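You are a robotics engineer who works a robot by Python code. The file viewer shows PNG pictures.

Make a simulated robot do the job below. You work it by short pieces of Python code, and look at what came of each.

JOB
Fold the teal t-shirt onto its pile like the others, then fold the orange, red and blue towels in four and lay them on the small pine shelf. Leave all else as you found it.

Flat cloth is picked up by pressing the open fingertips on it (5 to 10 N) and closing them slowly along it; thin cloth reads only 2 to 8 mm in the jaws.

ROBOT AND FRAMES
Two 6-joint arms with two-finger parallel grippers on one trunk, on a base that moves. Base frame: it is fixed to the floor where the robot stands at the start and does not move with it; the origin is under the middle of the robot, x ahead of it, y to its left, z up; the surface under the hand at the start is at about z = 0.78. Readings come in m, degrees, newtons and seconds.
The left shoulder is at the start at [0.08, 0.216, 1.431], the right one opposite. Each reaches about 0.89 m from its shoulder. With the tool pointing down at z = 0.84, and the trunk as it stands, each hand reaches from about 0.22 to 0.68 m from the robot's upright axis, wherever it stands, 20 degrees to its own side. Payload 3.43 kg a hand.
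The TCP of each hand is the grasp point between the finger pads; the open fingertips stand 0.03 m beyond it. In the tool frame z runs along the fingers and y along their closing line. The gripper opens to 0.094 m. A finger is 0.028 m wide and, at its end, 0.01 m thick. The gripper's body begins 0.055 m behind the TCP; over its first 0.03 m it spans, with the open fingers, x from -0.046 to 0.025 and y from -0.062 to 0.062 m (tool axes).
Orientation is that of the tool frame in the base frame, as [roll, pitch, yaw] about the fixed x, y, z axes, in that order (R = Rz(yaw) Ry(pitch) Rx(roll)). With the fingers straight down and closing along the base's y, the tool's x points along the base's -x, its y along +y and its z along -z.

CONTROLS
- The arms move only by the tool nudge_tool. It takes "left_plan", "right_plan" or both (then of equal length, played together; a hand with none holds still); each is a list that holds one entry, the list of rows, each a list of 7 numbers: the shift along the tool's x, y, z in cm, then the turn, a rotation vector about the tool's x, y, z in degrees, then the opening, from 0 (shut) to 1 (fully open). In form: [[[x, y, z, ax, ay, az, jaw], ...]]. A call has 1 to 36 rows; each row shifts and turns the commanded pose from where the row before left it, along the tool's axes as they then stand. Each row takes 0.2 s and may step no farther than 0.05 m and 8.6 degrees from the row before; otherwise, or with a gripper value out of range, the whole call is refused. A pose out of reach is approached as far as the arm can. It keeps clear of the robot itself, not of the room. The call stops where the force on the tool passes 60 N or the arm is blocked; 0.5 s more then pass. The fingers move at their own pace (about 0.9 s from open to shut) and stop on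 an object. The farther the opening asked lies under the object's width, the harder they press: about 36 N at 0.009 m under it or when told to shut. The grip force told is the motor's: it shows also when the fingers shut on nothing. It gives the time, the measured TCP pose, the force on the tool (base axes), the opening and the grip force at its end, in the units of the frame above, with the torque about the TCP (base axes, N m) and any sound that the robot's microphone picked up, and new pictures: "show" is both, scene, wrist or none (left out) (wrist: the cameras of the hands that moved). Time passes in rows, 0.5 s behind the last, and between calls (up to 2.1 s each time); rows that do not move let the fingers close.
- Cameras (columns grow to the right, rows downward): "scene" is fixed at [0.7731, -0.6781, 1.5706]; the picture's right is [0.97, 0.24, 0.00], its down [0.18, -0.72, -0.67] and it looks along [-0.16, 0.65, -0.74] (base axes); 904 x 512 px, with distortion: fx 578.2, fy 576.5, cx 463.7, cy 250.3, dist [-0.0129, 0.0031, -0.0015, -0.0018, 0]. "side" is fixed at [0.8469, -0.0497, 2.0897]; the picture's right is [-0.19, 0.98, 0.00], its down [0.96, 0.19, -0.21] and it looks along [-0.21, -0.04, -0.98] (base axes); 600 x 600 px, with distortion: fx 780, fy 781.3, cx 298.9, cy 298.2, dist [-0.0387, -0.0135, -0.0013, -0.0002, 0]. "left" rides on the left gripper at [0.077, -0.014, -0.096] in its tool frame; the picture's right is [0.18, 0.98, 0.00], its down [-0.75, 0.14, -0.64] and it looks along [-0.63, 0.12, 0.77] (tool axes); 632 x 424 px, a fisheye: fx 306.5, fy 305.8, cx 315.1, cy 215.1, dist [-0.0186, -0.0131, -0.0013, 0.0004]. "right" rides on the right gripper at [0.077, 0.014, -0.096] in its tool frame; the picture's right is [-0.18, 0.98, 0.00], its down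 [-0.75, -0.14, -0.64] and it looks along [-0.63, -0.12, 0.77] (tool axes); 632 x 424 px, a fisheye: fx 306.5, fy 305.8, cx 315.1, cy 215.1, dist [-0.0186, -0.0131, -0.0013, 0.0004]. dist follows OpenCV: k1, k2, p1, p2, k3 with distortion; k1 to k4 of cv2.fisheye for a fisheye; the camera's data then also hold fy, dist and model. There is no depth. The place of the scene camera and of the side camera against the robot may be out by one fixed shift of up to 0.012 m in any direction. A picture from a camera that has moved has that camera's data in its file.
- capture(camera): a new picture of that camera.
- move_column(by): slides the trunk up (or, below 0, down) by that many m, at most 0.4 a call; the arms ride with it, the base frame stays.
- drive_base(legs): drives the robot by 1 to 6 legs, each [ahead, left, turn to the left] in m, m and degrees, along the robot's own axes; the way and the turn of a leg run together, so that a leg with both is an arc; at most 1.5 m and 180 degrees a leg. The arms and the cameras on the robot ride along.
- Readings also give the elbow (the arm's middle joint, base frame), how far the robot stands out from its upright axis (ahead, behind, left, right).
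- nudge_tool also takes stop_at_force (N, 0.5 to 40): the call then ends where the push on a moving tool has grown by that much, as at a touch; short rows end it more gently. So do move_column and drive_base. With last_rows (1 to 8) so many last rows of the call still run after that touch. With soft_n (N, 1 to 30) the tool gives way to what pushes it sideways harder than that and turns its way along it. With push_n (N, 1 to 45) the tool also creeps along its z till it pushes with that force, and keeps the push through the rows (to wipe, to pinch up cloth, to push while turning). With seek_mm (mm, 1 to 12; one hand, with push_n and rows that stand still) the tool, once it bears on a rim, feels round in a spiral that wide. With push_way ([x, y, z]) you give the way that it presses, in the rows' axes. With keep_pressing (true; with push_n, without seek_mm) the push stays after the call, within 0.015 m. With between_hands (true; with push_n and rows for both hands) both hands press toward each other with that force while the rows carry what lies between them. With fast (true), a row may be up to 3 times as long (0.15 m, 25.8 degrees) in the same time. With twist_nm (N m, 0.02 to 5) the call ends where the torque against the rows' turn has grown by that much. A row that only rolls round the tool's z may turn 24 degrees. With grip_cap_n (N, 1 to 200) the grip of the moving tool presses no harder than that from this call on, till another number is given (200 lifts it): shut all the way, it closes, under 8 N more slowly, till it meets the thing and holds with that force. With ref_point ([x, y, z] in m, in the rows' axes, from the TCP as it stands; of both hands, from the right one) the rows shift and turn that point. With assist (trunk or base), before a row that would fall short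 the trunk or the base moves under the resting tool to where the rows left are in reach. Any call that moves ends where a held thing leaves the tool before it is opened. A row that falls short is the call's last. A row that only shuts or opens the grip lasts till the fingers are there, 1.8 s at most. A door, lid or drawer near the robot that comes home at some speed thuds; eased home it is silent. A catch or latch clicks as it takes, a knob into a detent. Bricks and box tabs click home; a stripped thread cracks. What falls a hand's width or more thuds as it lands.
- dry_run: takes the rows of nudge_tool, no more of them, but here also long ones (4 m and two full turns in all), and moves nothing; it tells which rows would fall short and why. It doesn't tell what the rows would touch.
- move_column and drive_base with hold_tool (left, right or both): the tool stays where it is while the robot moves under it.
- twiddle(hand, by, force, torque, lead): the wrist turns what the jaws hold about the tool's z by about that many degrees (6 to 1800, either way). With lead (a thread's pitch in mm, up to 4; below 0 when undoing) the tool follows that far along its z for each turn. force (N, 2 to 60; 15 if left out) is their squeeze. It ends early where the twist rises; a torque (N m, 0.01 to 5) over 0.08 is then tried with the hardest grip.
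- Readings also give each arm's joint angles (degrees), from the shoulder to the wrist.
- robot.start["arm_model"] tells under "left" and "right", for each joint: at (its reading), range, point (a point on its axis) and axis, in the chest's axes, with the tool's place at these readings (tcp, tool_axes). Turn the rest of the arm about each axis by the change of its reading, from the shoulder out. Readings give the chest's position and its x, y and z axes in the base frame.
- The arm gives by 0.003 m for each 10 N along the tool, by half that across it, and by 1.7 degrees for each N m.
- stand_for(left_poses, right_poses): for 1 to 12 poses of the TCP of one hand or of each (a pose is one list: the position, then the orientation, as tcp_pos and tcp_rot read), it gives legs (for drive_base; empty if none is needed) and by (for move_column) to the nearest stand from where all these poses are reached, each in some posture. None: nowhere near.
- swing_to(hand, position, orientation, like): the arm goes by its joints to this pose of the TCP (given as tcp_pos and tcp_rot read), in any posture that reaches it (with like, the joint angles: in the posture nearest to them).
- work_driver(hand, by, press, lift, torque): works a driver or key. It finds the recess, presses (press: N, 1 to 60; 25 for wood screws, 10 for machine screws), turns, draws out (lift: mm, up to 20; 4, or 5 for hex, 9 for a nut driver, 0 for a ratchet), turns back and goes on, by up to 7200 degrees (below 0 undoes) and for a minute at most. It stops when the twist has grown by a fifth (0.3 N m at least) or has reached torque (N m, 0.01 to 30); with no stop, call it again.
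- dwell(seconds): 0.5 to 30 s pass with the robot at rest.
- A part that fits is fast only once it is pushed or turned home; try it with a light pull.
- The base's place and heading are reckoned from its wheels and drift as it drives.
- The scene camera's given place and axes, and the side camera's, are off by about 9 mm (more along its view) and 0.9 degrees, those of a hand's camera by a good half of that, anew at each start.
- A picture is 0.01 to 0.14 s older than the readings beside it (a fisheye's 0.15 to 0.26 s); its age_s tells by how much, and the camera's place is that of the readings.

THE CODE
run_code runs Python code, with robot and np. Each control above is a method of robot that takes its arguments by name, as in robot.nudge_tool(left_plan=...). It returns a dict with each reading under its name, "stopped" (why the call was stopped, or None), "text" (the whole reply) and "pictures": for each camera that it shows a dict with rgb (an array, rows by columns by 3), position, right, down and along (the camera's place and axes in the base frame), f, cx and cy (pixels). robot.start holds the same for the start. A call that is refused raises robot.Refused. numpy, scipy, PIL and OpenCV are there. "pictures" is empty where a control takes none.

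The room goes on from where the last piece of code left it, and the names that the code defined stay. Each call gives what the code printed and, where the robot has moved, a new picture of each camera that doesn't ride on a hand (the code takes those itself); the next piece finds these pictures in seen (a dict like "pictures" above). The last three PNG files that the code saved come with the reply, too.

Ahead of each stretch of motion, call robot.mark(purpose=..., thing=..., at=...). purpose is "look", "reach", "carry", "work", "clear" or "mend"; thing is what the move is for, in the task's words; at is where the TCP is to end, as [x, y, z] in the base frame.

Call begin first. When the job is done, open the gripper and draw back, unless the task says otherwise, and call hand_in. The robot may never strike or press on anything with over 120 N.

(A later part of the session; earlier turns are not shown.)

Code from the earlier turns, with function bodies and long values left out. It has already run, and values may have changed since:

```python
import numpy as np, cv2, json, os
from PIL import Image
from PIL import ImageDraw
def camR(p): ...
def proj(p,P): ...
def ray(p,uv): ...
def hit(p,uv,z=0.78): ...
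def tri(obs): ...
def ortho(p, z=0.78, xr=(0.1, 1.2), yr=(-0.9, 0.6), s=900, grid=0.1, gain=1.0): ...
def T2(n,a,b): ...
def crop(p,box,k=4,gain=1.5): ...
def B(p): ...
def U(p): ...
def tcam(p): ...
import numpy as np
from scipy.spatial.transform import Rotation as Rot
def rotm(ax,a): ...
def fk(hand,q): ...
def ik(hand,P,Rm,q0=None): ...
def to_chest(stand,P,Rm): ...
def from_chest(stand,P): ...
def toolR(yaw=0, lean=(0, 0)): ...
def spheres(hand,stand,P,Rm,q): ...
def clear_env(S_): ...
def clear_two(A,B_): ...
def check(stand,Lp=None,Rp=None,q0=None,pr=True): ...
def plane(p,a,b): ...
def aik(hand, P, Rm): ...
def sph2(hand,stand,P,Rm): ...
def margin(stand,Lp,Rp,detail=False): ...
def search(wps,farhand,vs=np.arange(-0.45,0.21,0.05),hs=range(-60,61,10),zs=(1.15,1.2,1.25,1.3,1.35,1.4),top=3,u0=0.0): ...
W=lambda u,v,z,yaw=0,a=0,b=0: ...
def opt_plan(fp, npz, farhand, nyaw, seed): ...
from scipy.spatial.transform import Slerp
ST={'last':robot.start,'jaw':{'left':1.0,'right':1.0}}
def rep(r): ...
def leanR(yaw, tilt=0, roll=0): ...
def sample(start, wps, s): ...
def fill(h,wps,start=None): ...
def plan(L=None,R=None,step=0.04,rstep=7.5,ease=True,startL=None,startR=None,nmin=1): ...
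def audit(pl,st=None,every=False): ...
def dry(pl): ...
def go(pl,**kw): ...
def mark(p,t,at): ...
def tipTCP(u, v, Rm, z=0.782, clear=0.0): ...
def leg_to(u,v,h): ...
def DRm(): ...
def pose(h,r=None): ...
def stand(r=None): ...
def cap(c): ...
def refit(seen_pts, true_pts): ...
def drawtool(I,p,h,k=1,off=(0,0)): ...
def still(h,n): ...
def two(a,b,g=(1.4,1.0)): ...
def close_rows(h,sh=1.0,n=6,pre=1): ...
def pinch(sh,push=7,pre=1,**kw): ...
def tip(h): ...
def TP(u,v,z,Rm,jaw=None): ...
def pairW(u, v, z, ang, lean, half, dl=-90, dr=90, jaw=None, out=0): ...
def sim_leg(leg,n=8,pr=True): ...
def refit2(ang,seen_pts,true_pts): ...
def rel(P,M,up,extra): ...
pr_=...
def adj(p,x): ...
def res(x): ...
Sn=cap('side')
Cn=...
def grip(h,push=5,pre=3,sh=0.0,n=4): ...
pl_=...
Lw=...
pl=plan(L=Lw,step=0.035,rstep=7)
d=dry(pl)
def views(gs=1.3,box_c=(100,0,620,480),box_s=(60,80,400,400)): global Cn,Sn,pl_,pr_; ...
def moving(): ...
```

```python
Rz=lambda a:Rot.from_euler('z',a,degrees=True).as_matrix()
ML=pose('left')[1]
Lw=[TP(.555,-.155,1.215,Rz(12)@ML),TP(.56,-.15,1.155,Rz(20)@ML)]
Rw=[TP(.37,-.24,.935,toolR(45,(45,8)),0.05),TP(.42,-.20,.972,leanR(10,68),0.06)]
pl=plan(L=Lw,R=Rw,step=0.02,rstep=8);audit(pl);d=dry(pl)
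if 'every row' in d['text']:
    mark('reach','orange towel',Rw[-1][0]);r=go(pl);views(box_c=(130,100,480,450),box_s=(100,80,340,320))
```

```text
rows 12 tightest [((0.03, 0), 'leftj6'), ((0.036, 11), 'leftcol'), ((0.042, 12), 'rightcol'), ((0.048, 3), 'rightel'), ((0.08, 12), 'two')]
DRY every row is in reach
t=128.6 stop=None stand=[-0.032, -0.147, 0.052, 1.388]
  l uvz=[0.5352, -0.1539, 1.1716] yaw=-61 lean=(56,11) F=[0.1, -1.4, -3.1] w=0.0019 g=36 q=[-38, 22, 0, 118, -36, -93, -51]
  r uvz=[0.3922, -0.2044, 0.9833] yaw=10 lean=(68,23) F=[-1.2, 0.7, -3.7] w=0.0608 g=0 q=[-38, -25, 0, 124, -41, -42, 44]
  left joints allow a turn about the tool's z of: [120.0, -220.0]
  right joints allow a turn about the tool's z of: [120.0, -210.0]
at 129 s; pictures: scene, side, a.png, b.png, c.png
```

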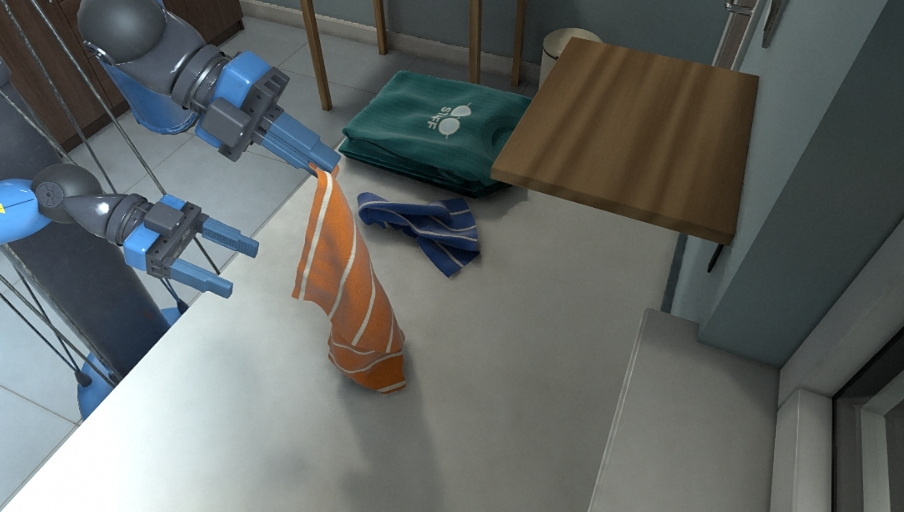

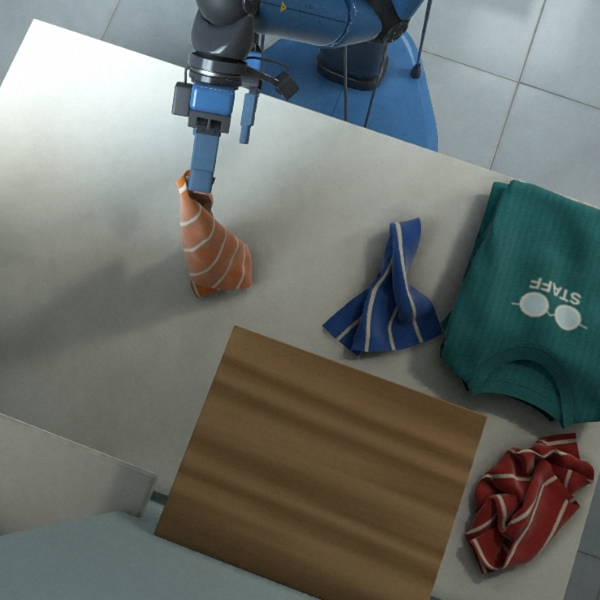

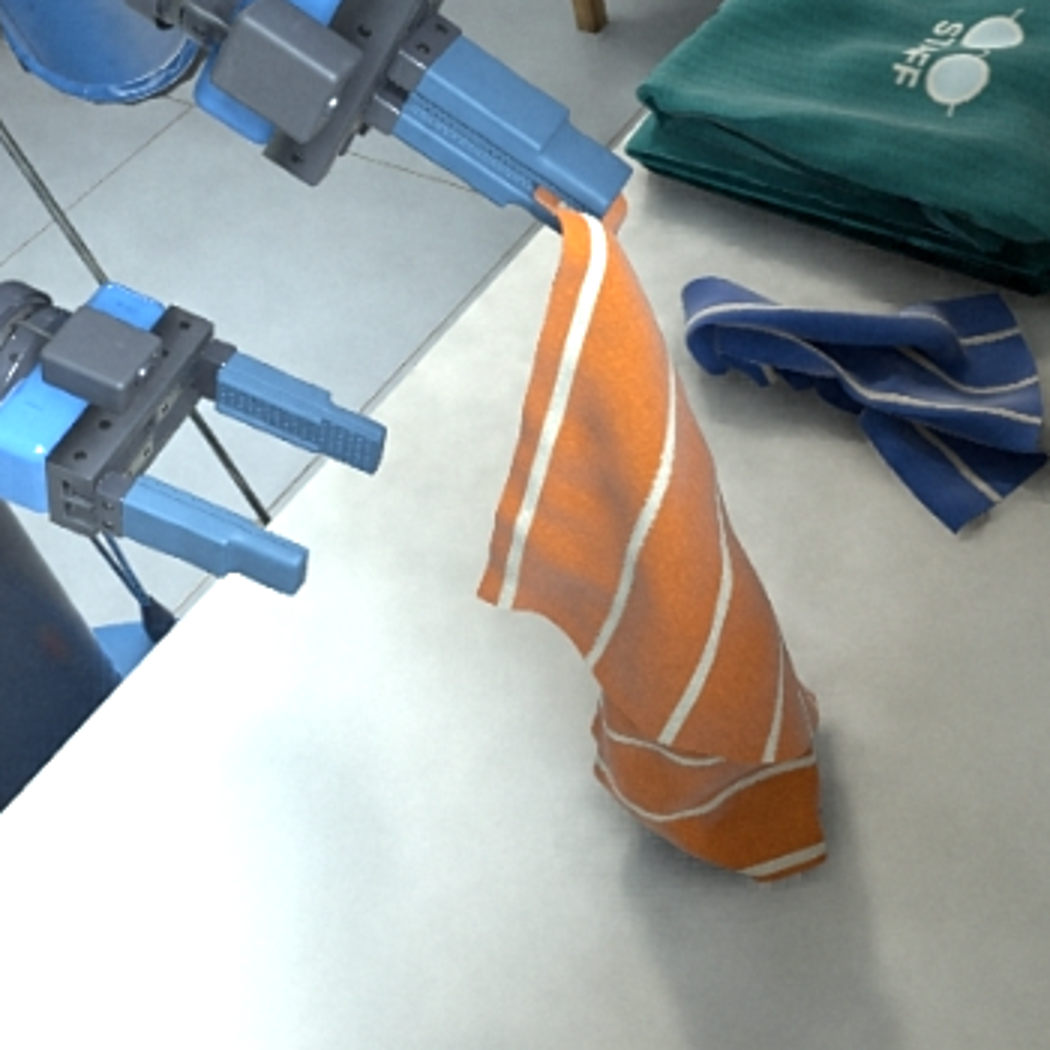

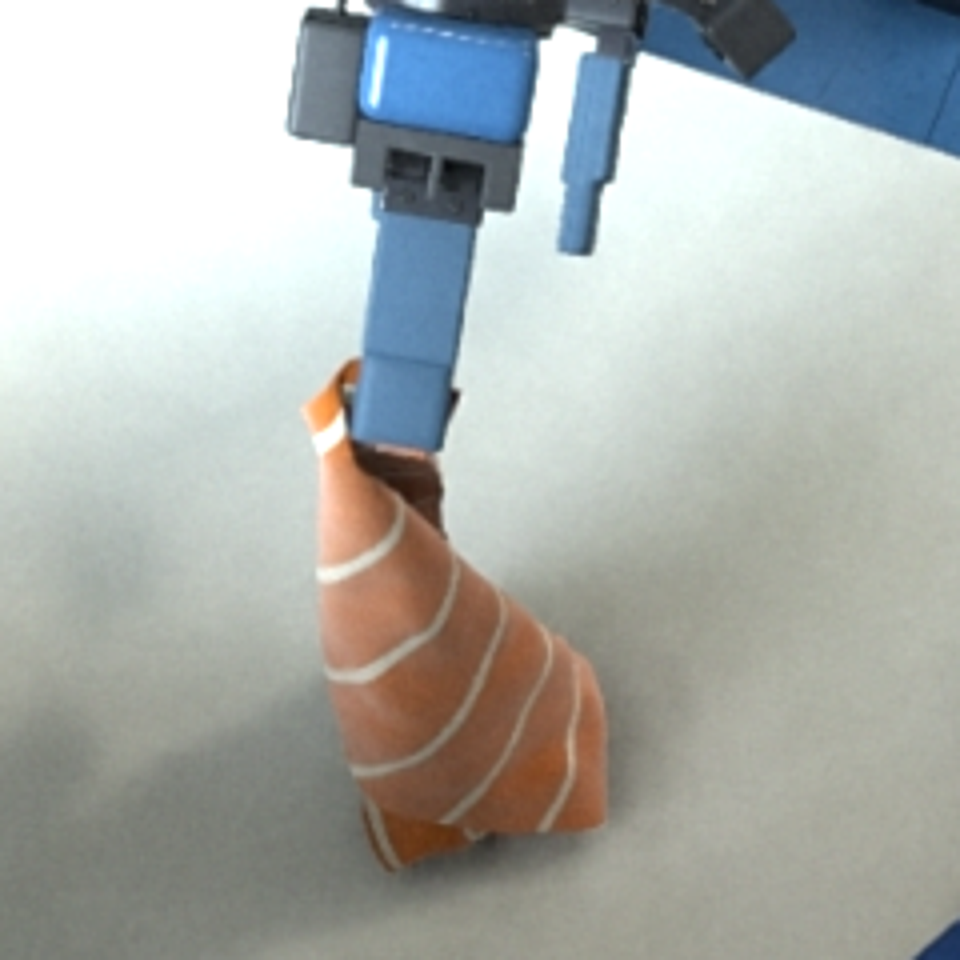

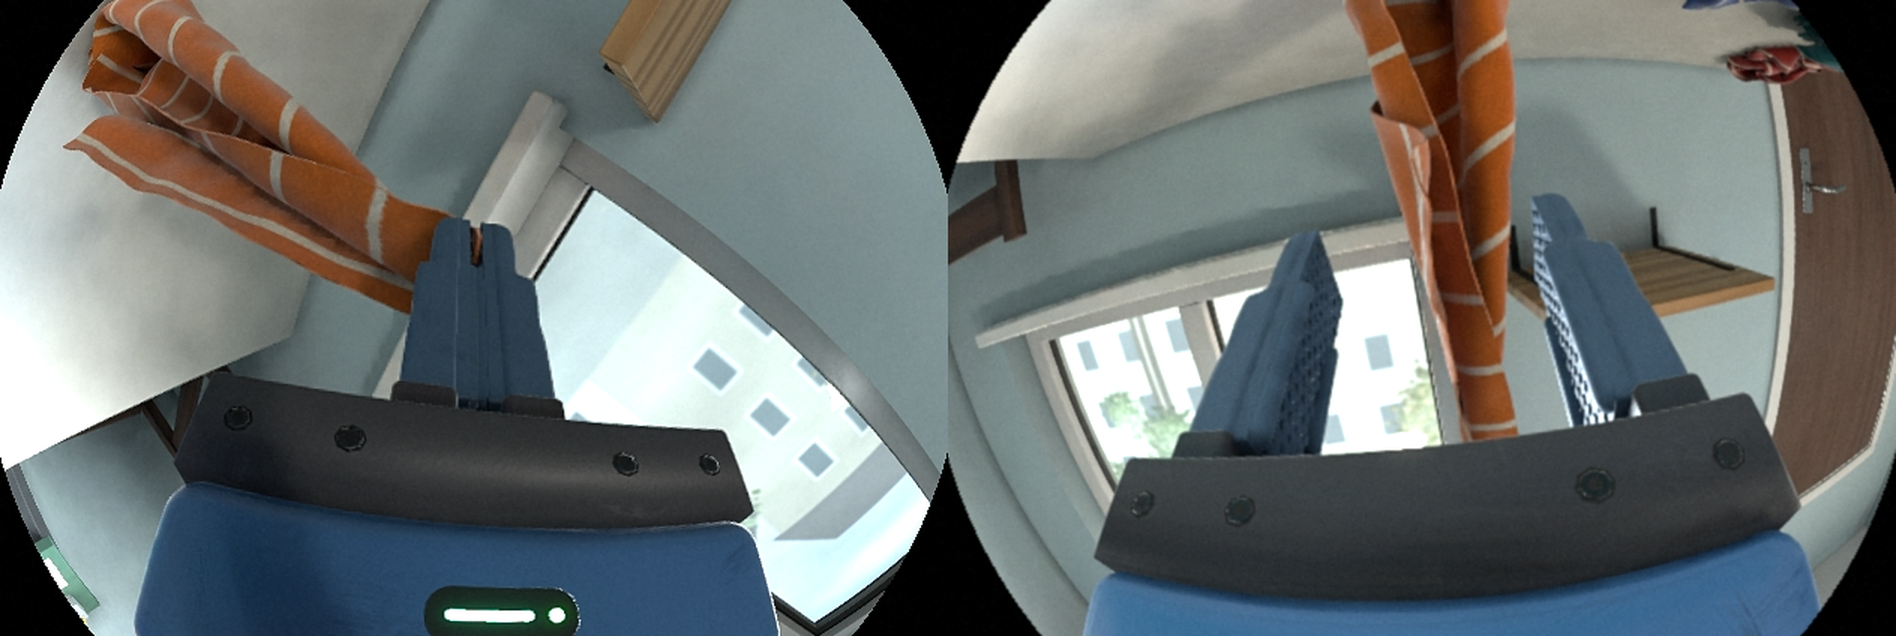

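```python
Cn,pl_,pr_=cap('scene'),cap('left'),cap('right')
X,e=tri([(Cn,(289,299)),(pl_,(42.7,98.7))]);print(X,e,proj(pr_,X)*1.5+[948,0])
A=drawtool(crop(Cn,(200,200,380,380),5,1.2),Cn,'right',5,(200,200));D_=ImageDraw.Draw(A);u,v=(proj(Cn,X)-[200,200]+.5)*5;D_.ellipse([u-4,v-4,u+4,v+4],outline=(0,0,255))
B_=crop(pr_,(220,0,400,180),5,1.3);D_=ImageDraw.Draw(B_);u,v=(proj(pr_,X)-[220,0]+.5)*5;D_.ellipse([u-5,v-5,u+5,v+5],outline=(0,0,255))
Image.fromarray(np.hstack([np.array(A),np.array(B_)])).save('a.png')
Rg=leanR(10,68);T=X+0.023*Rg[:,2]-0.013*Rg[:,0];print(T,tip('right'))
```

```text
[ 0.48295157 -0.19969389  0.94234725] [0.0026053801128742633, 0.0026068016399080646] [1394.14803966  174.36144378]
[ 0.50874872 -0.19514515  0.94578469] [ 0.41955851 -0.19956737  0.97206242]
at 130 s; pictures: a.png
```

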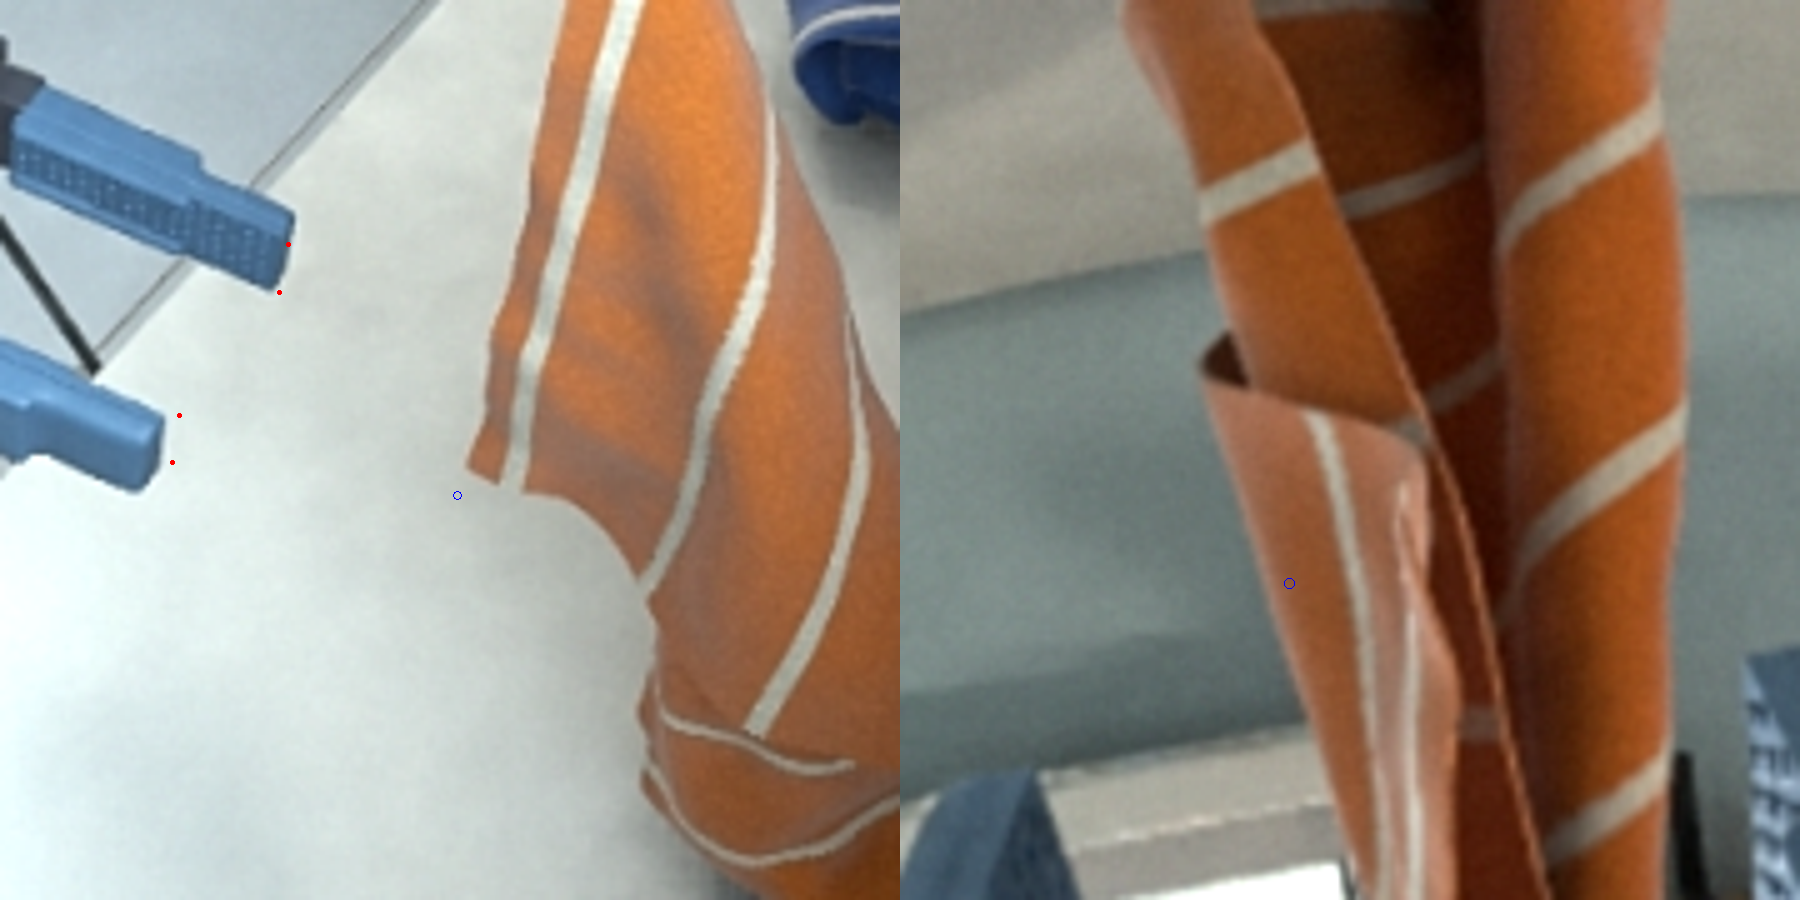

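```python
X,e=tri([(Cn,(292.9,292.9)),(pr_,(319.5,112.5))]);print(X,e)
Rg=leanR(6,68);T=X+0.022*Rg[:,2]-0.013*Rg[:,0]+[0.002,-0.003,0]
pl=plan(R=[TP(*(T-0.035*Rg[:,2]),Rg,0.04),TP(*T,Rg,0.036)],step=0.025);audit(pl);d=dry(pl)
def shut(h,n=2):
    r=robot.nudge_tool(**{h+'_plan':[[[0,0,0,0,0,0,0.0]]*n]});ST['jaw'][h]=0.0;return rep(r)
if 'every row' in d['text']:
    mark('reach','orange towel',T);r=go(pl)
    c1=cap('scene');r1=cap('right')
    r=shut('right')
    Cn,pr_=cap('scene'),cap('right')
    Image.fromarray(np.vstack([np.hstack([np.array(crop(c,(200,200,400,380),4,1.2)),np.array(crop(p,(220,60,420,240),4,1.3))]) for c,p in((c1,r1),(Cn,pr_))])).save('a.png')
```

```text
[ 0.47776974 -0.18703358  0.94106767] [0.002449506326571036, 0.002451424968547179]
rows 6 tightest [((0.036, 0), 'leftcol'), ((0.042, 0), 'rightcol'), ((0.063, 3), 'two')]
DRY every row is in reach
t=131.3 stop=None stand=[-0.032, -0.147, 0.057, 1.388]
  l uvz=[0.5352, -0.1538, 1.1716] yaw=-61 lean=(56,11) F=[0.4, -2.1, -3.6] w=0.0019 g=36 q=[-38, 22, 0, 118, -36, -93, -51]
  r uvz=[0.4773, -0.1908, 0.9565] yaw=6 lean=(68,15) F=[-0.3, 1.7, -2.8] w=0.0355 g=0 q=[-32, -12, 0, 110, -40, -39, 44]
  right joints allow a turn about the tool's z of: [130.0, -210.0]
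t=132.3 stop=None stand=[-0.032, -0.147, 0.057, 1.388]
  l uvz=[0.5354, -0.1537, 1.1715] yaw=-61 lean=(56,11) F=[0.3, -2.2, -3.7] w=0.0019 g=37 q=[-38, 22, 0, 118, -36, -93, -51]
  r uvz=[0.4776, -0.1907, 0.9561] yaw=6 lean=(68,15) F=[-0.5, 1.6, -2.9] w=0.0019 g=36 q=[-32, -12, 0, 110, -40, -39, 44]
  left_mean force: [0.07, -2.12, -3.69]
  right_mean force: [-0.18, 1.73, -2.91]
  right joints allow a turn about the tool's z of: [130.0, -210.0]
at 132 s; pictures: scene, side, a.png
```

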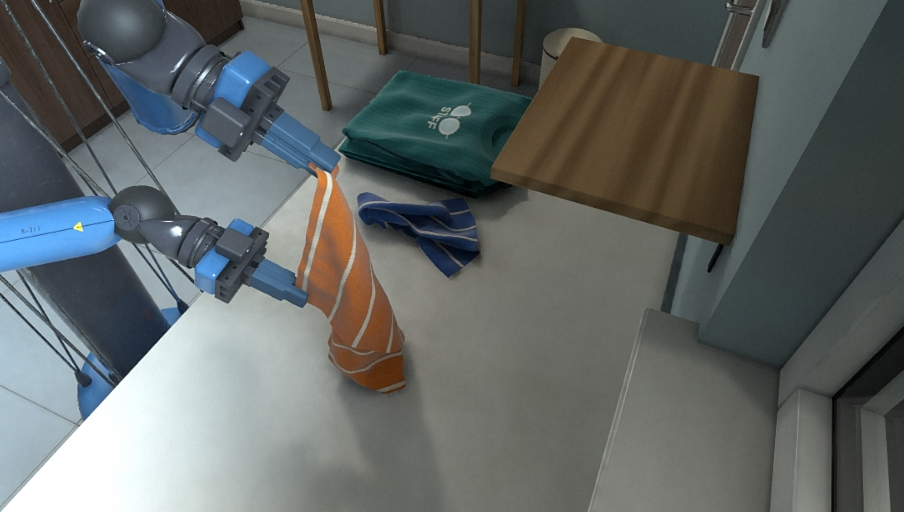

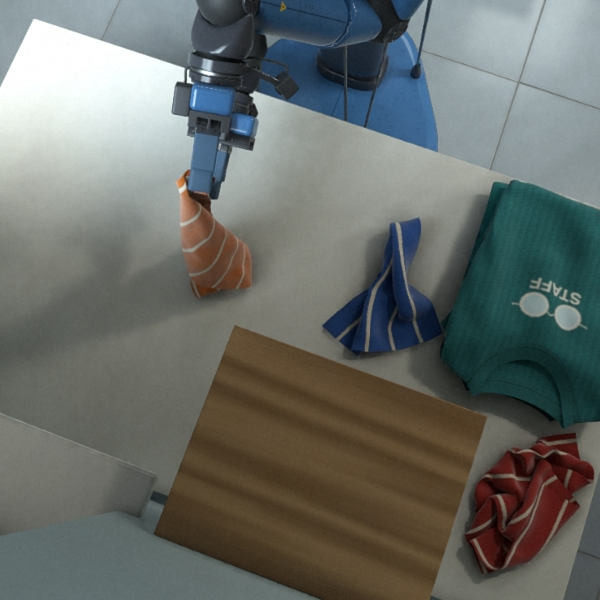

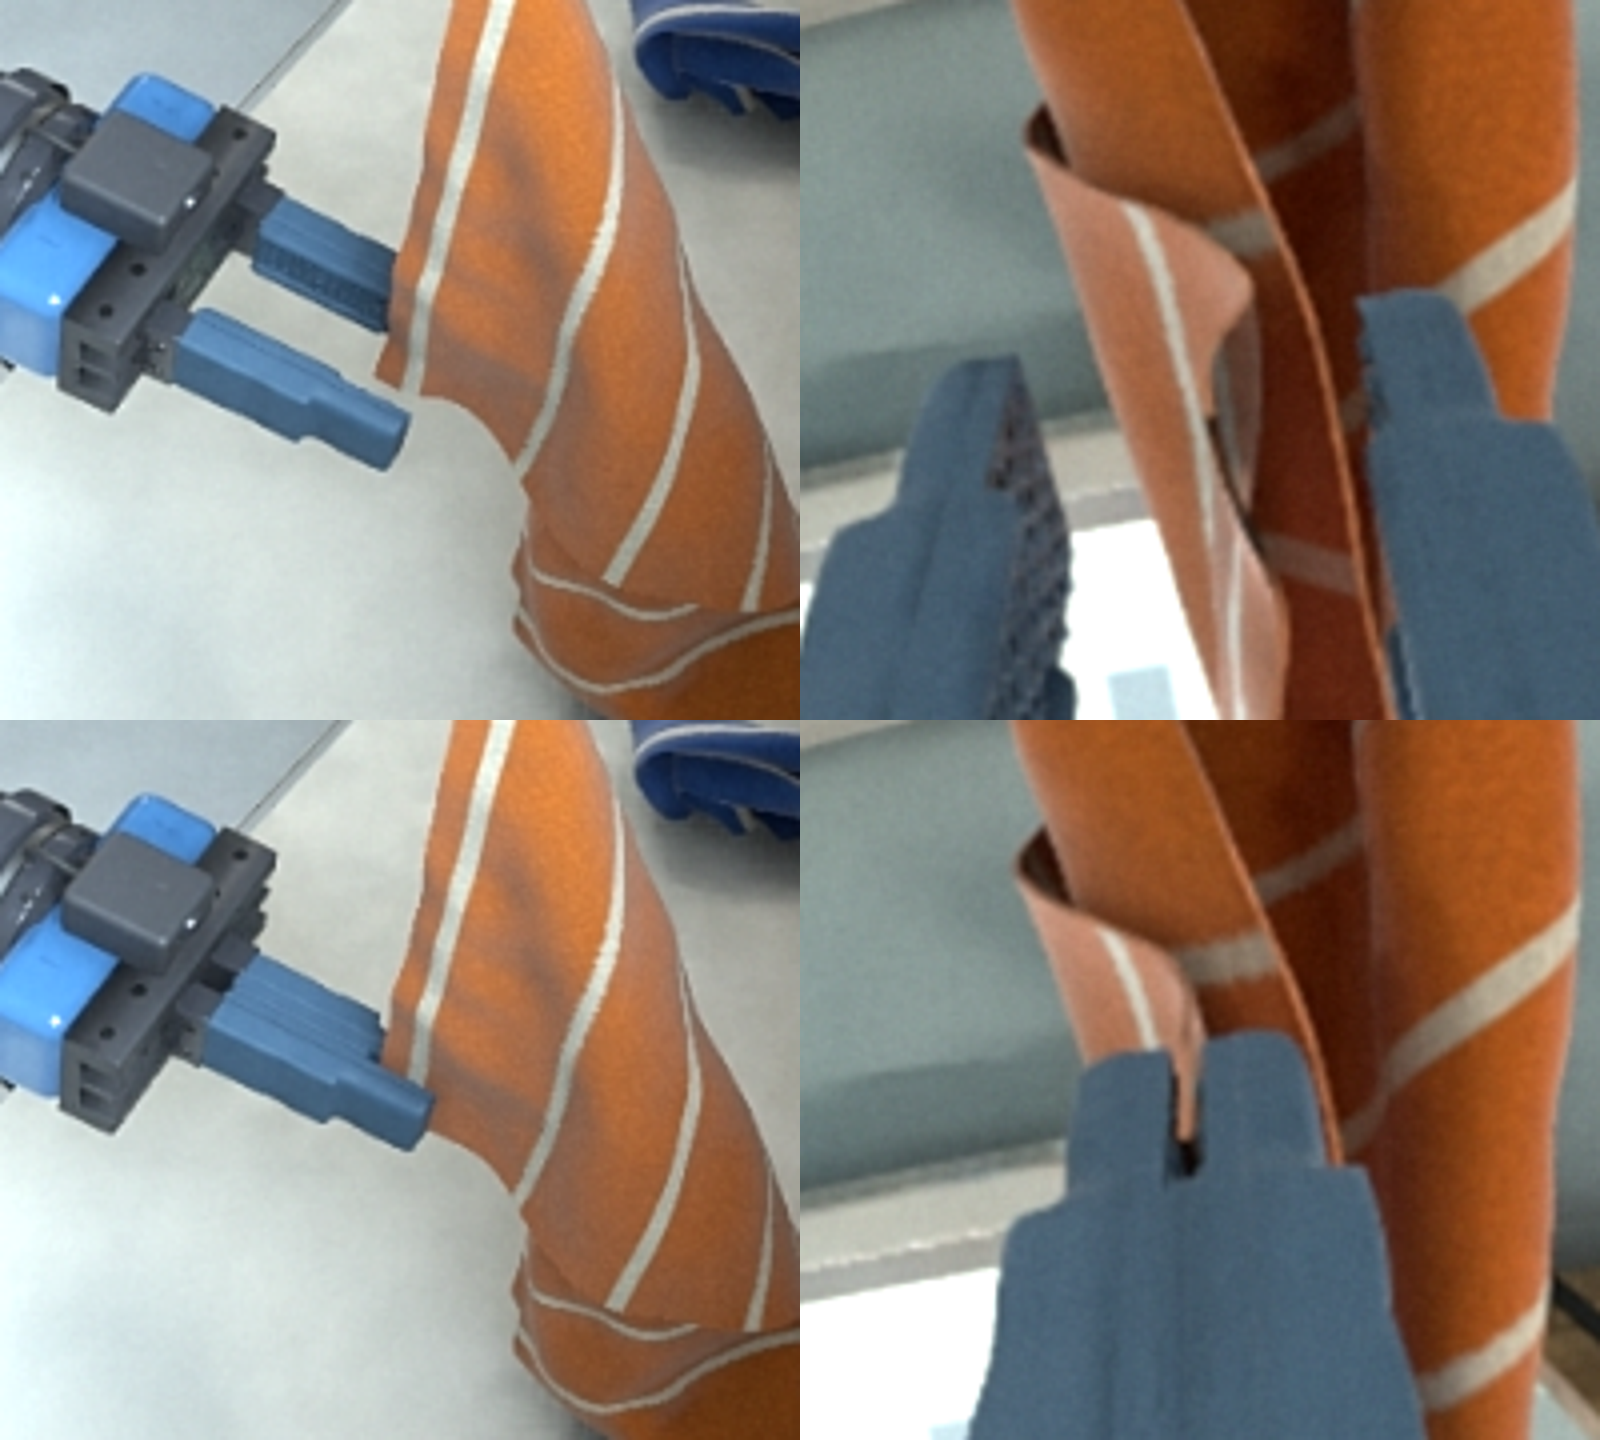

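```python
def follow(t0,t1,R0,R1,dist,n=4,bulge=None):
    pass
Lt0,Rt0=tip('left'),tip('right');ML,MR=pose('left')[1],pose('right')[1]
fin=pairW(0.535,-0.20,1.165,0,48,0.106)
def swing_pair(fin,n=4):
    Lt0,Rt0=tip('left'),tip('right');M0={'left':pose('left')[1],'right':pose('right')[1]}
    Lt1,Rt1=[f[0]+0.03*f[1][:,2] for f in fin];d0,d1=Rt0-Lt0,Rt1-Lt1;Lw=[];Rw=[]
    for f in np.linspace(0,1,n+1)[1:]:
        dd=d0/np.linalg.norm(d0)*(1-f)+d1/np.linalg.norm(d1)*f;dd=dd/np.linalg.norm(dd)*(np.linalg.norm(d0)*(1-f)+np.linalg.norm(d1)*f-0.012*np.sin(np.pi*f))
        lt=Lt0*(1-f)+Lt1*f
        Ms=[Slerp([0,1],Rot.from_matrix([M0[h],x[1]]))(f).as_matrix() for h,x in zip(('left','right'),fin)]
        Lw.append(TP(*lt,Ms[0]));Rw.append(TP(*(lt+dd),Ms[1]))
    return Lw,Rw
Lw,Rw=swing_pair(fin)
pl=plan(L=Lw,R=Rw,step=0.025,rstep=7);audit(pl);d=dry(pl)
if 'every row' in d['text']:
    mark('work','orange towel',fin[1][0]);r=go(pl);views(box_c=(100,50,480,480),box_s=(60,60,380,340))
```

```text
rows 15 tightest [((0.035, 15), 'rightj6'), ((0.036, 0), 'leftcol'), ((0.037, 15), 'leftj6'), ((0.039, 13), 'rightel'), ((0.044, 7), 'rightcol')]
DRY every row is in reach
t=135.6 stop=None stand=[-0.031, -0.147, 0.052, 1.388]
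  l uvz=[0.5121, -0.0939, 1.185] yaw=-90 lean=(48,0) F=[0.9, -1.6, -1.8] w=0.0019 g=36 q=[-28, 21, 0, 130, -21, -105, -76]
  r uvz=[0.5123, -0.306, 1.1852] yaw=90 lean=(48,-0) F=[-0.3, 2.3, -4.3] w=0.0019 g=36 q=[-10, 17, 0, 137, -8, -106, -85]
  left joints allow a turn about the tool's z of: [90.0, -240.0]
  right joints allow a turn about the tool's z of: [250.0, -80.0]
at 136 s; pictures: scene, side, a.png, b.png, c.png
```

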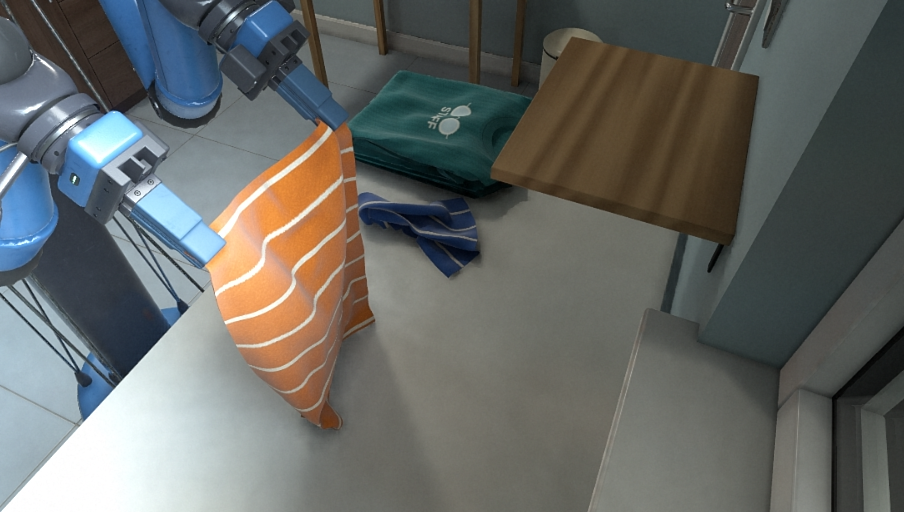

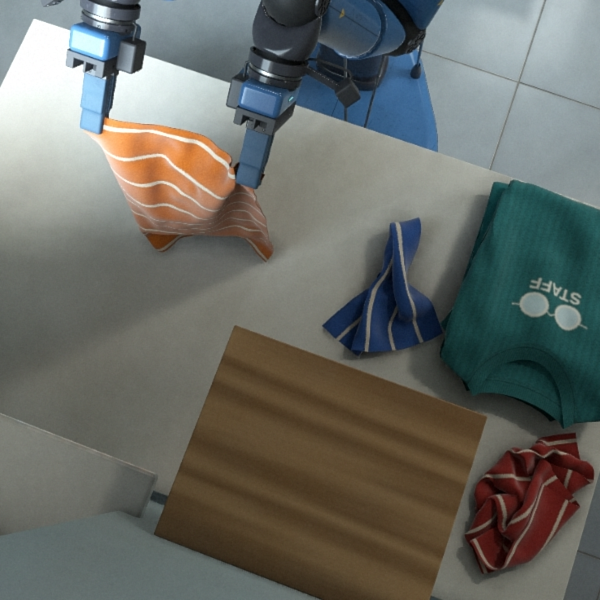

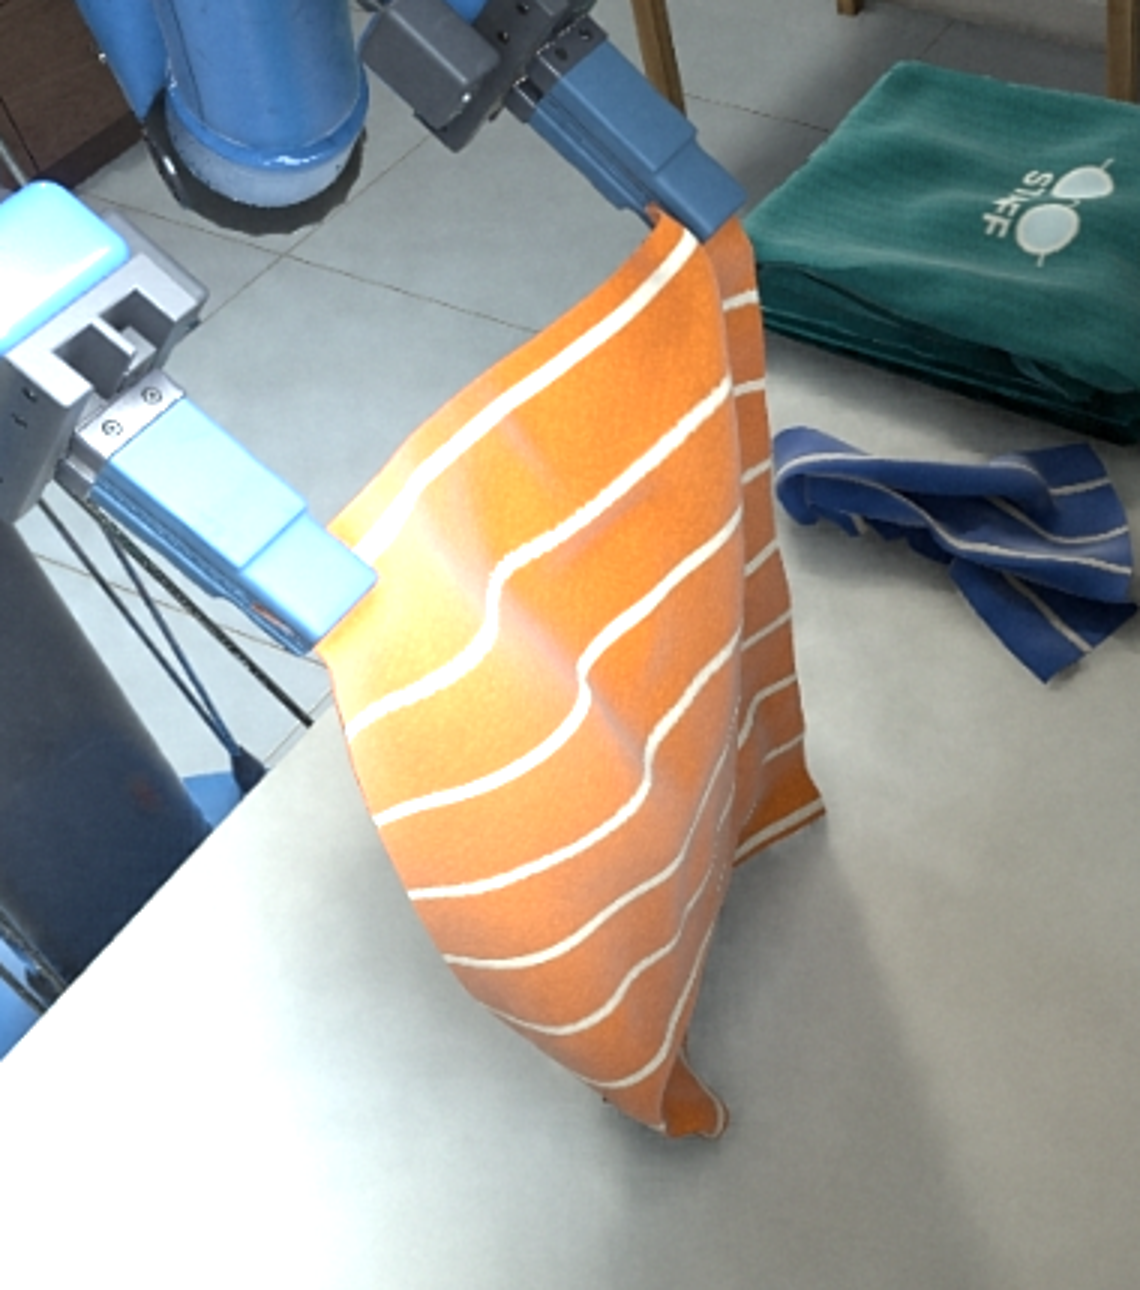

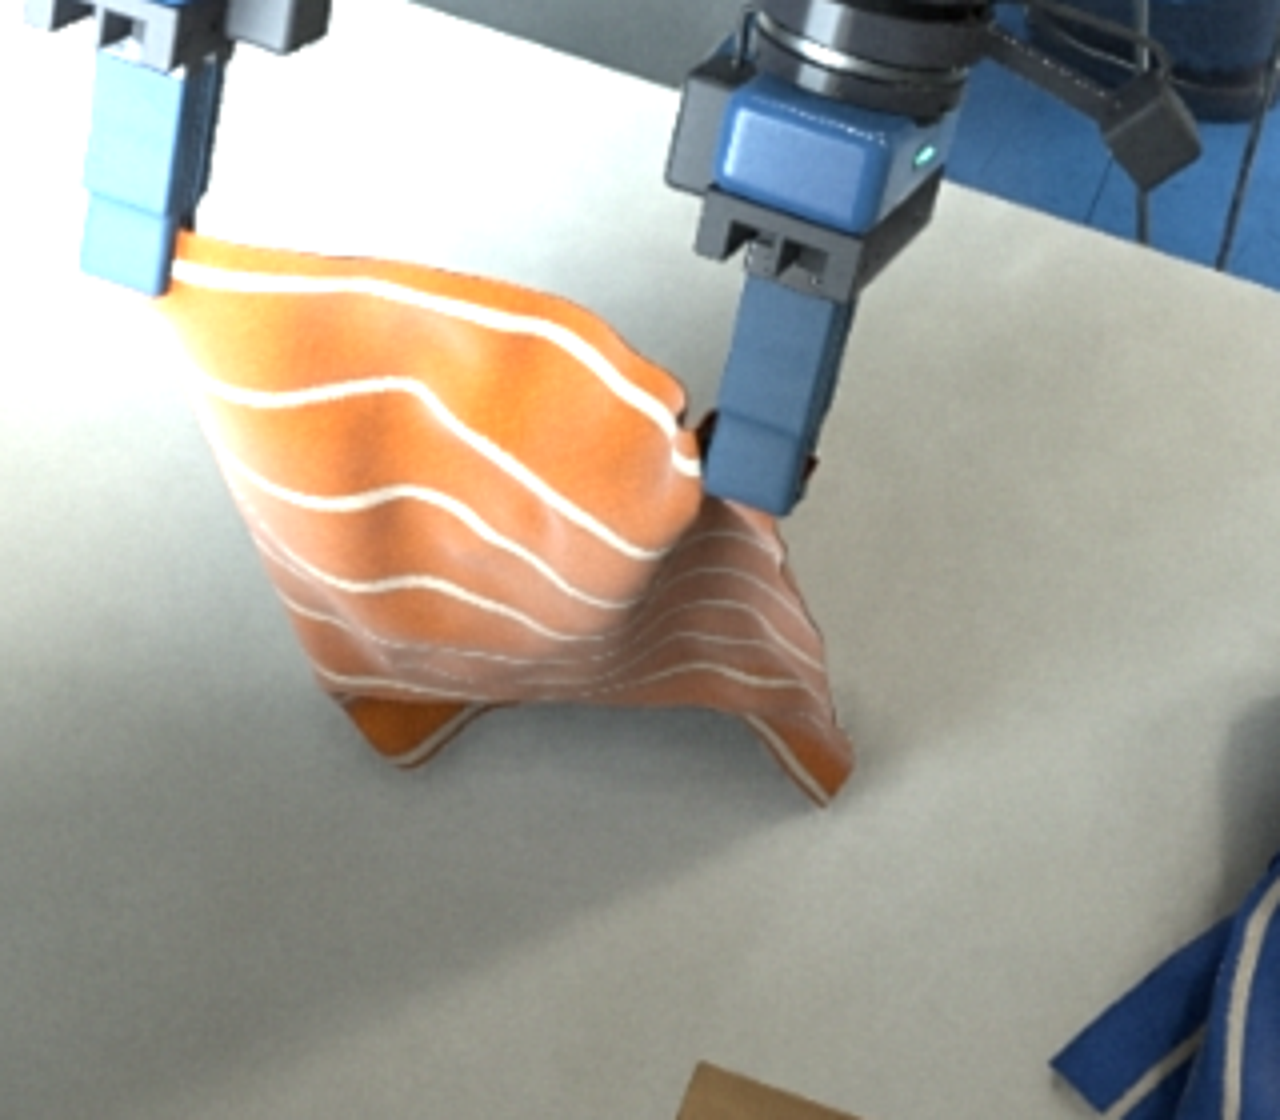

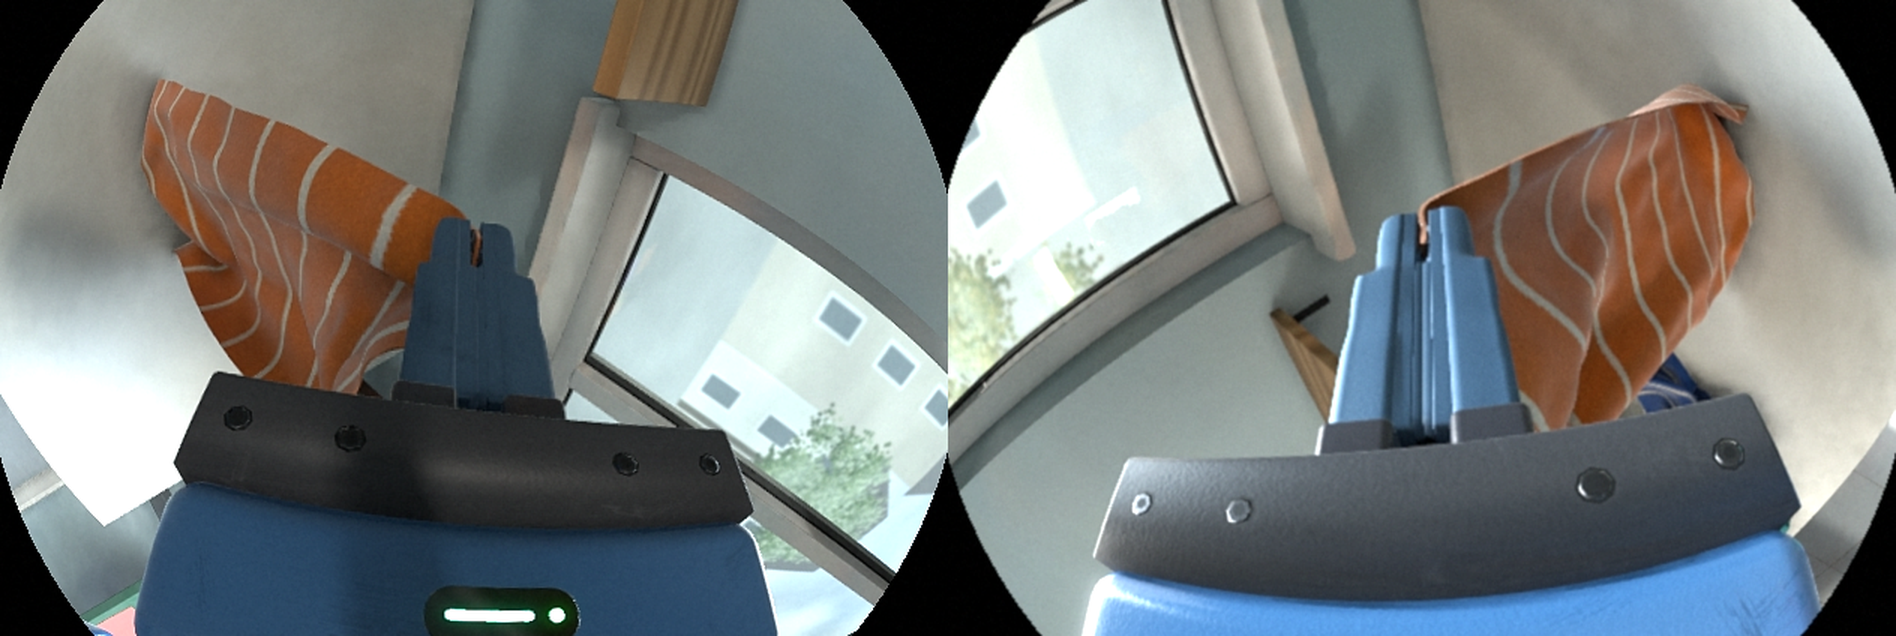

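```python
mark('work','orange towel',pose('left')[0]+[0,0,0.12])
r=rep(robot.move_column(by=0.118))
views(box_c=(60,0,480,480),box_s=(40,40,360,320))
```

```text
t=138.0 stop=None stand=[-0.032, -0.147, 0.057, 1.506]
  l uvz=[0.5124, -0.0942, 1.3022] yaw=-90 lean=(48,0) F=[-1.1, -2.0, -1.6] w=0.0019 g=36 q=[-28, 21, 0, 130, -21, -105, -76]
  r uvz=[0.5124, -0.3054, 1.3025] yaw=89 lean=(48,-0) F=[0.7, 1.4, -3.7] w=0.0019 g=36 q=[-10, 17, 0, 136, -8, -106, -85]
at 138 s; pictures: scene, side, a.png, b.png, c.png
```

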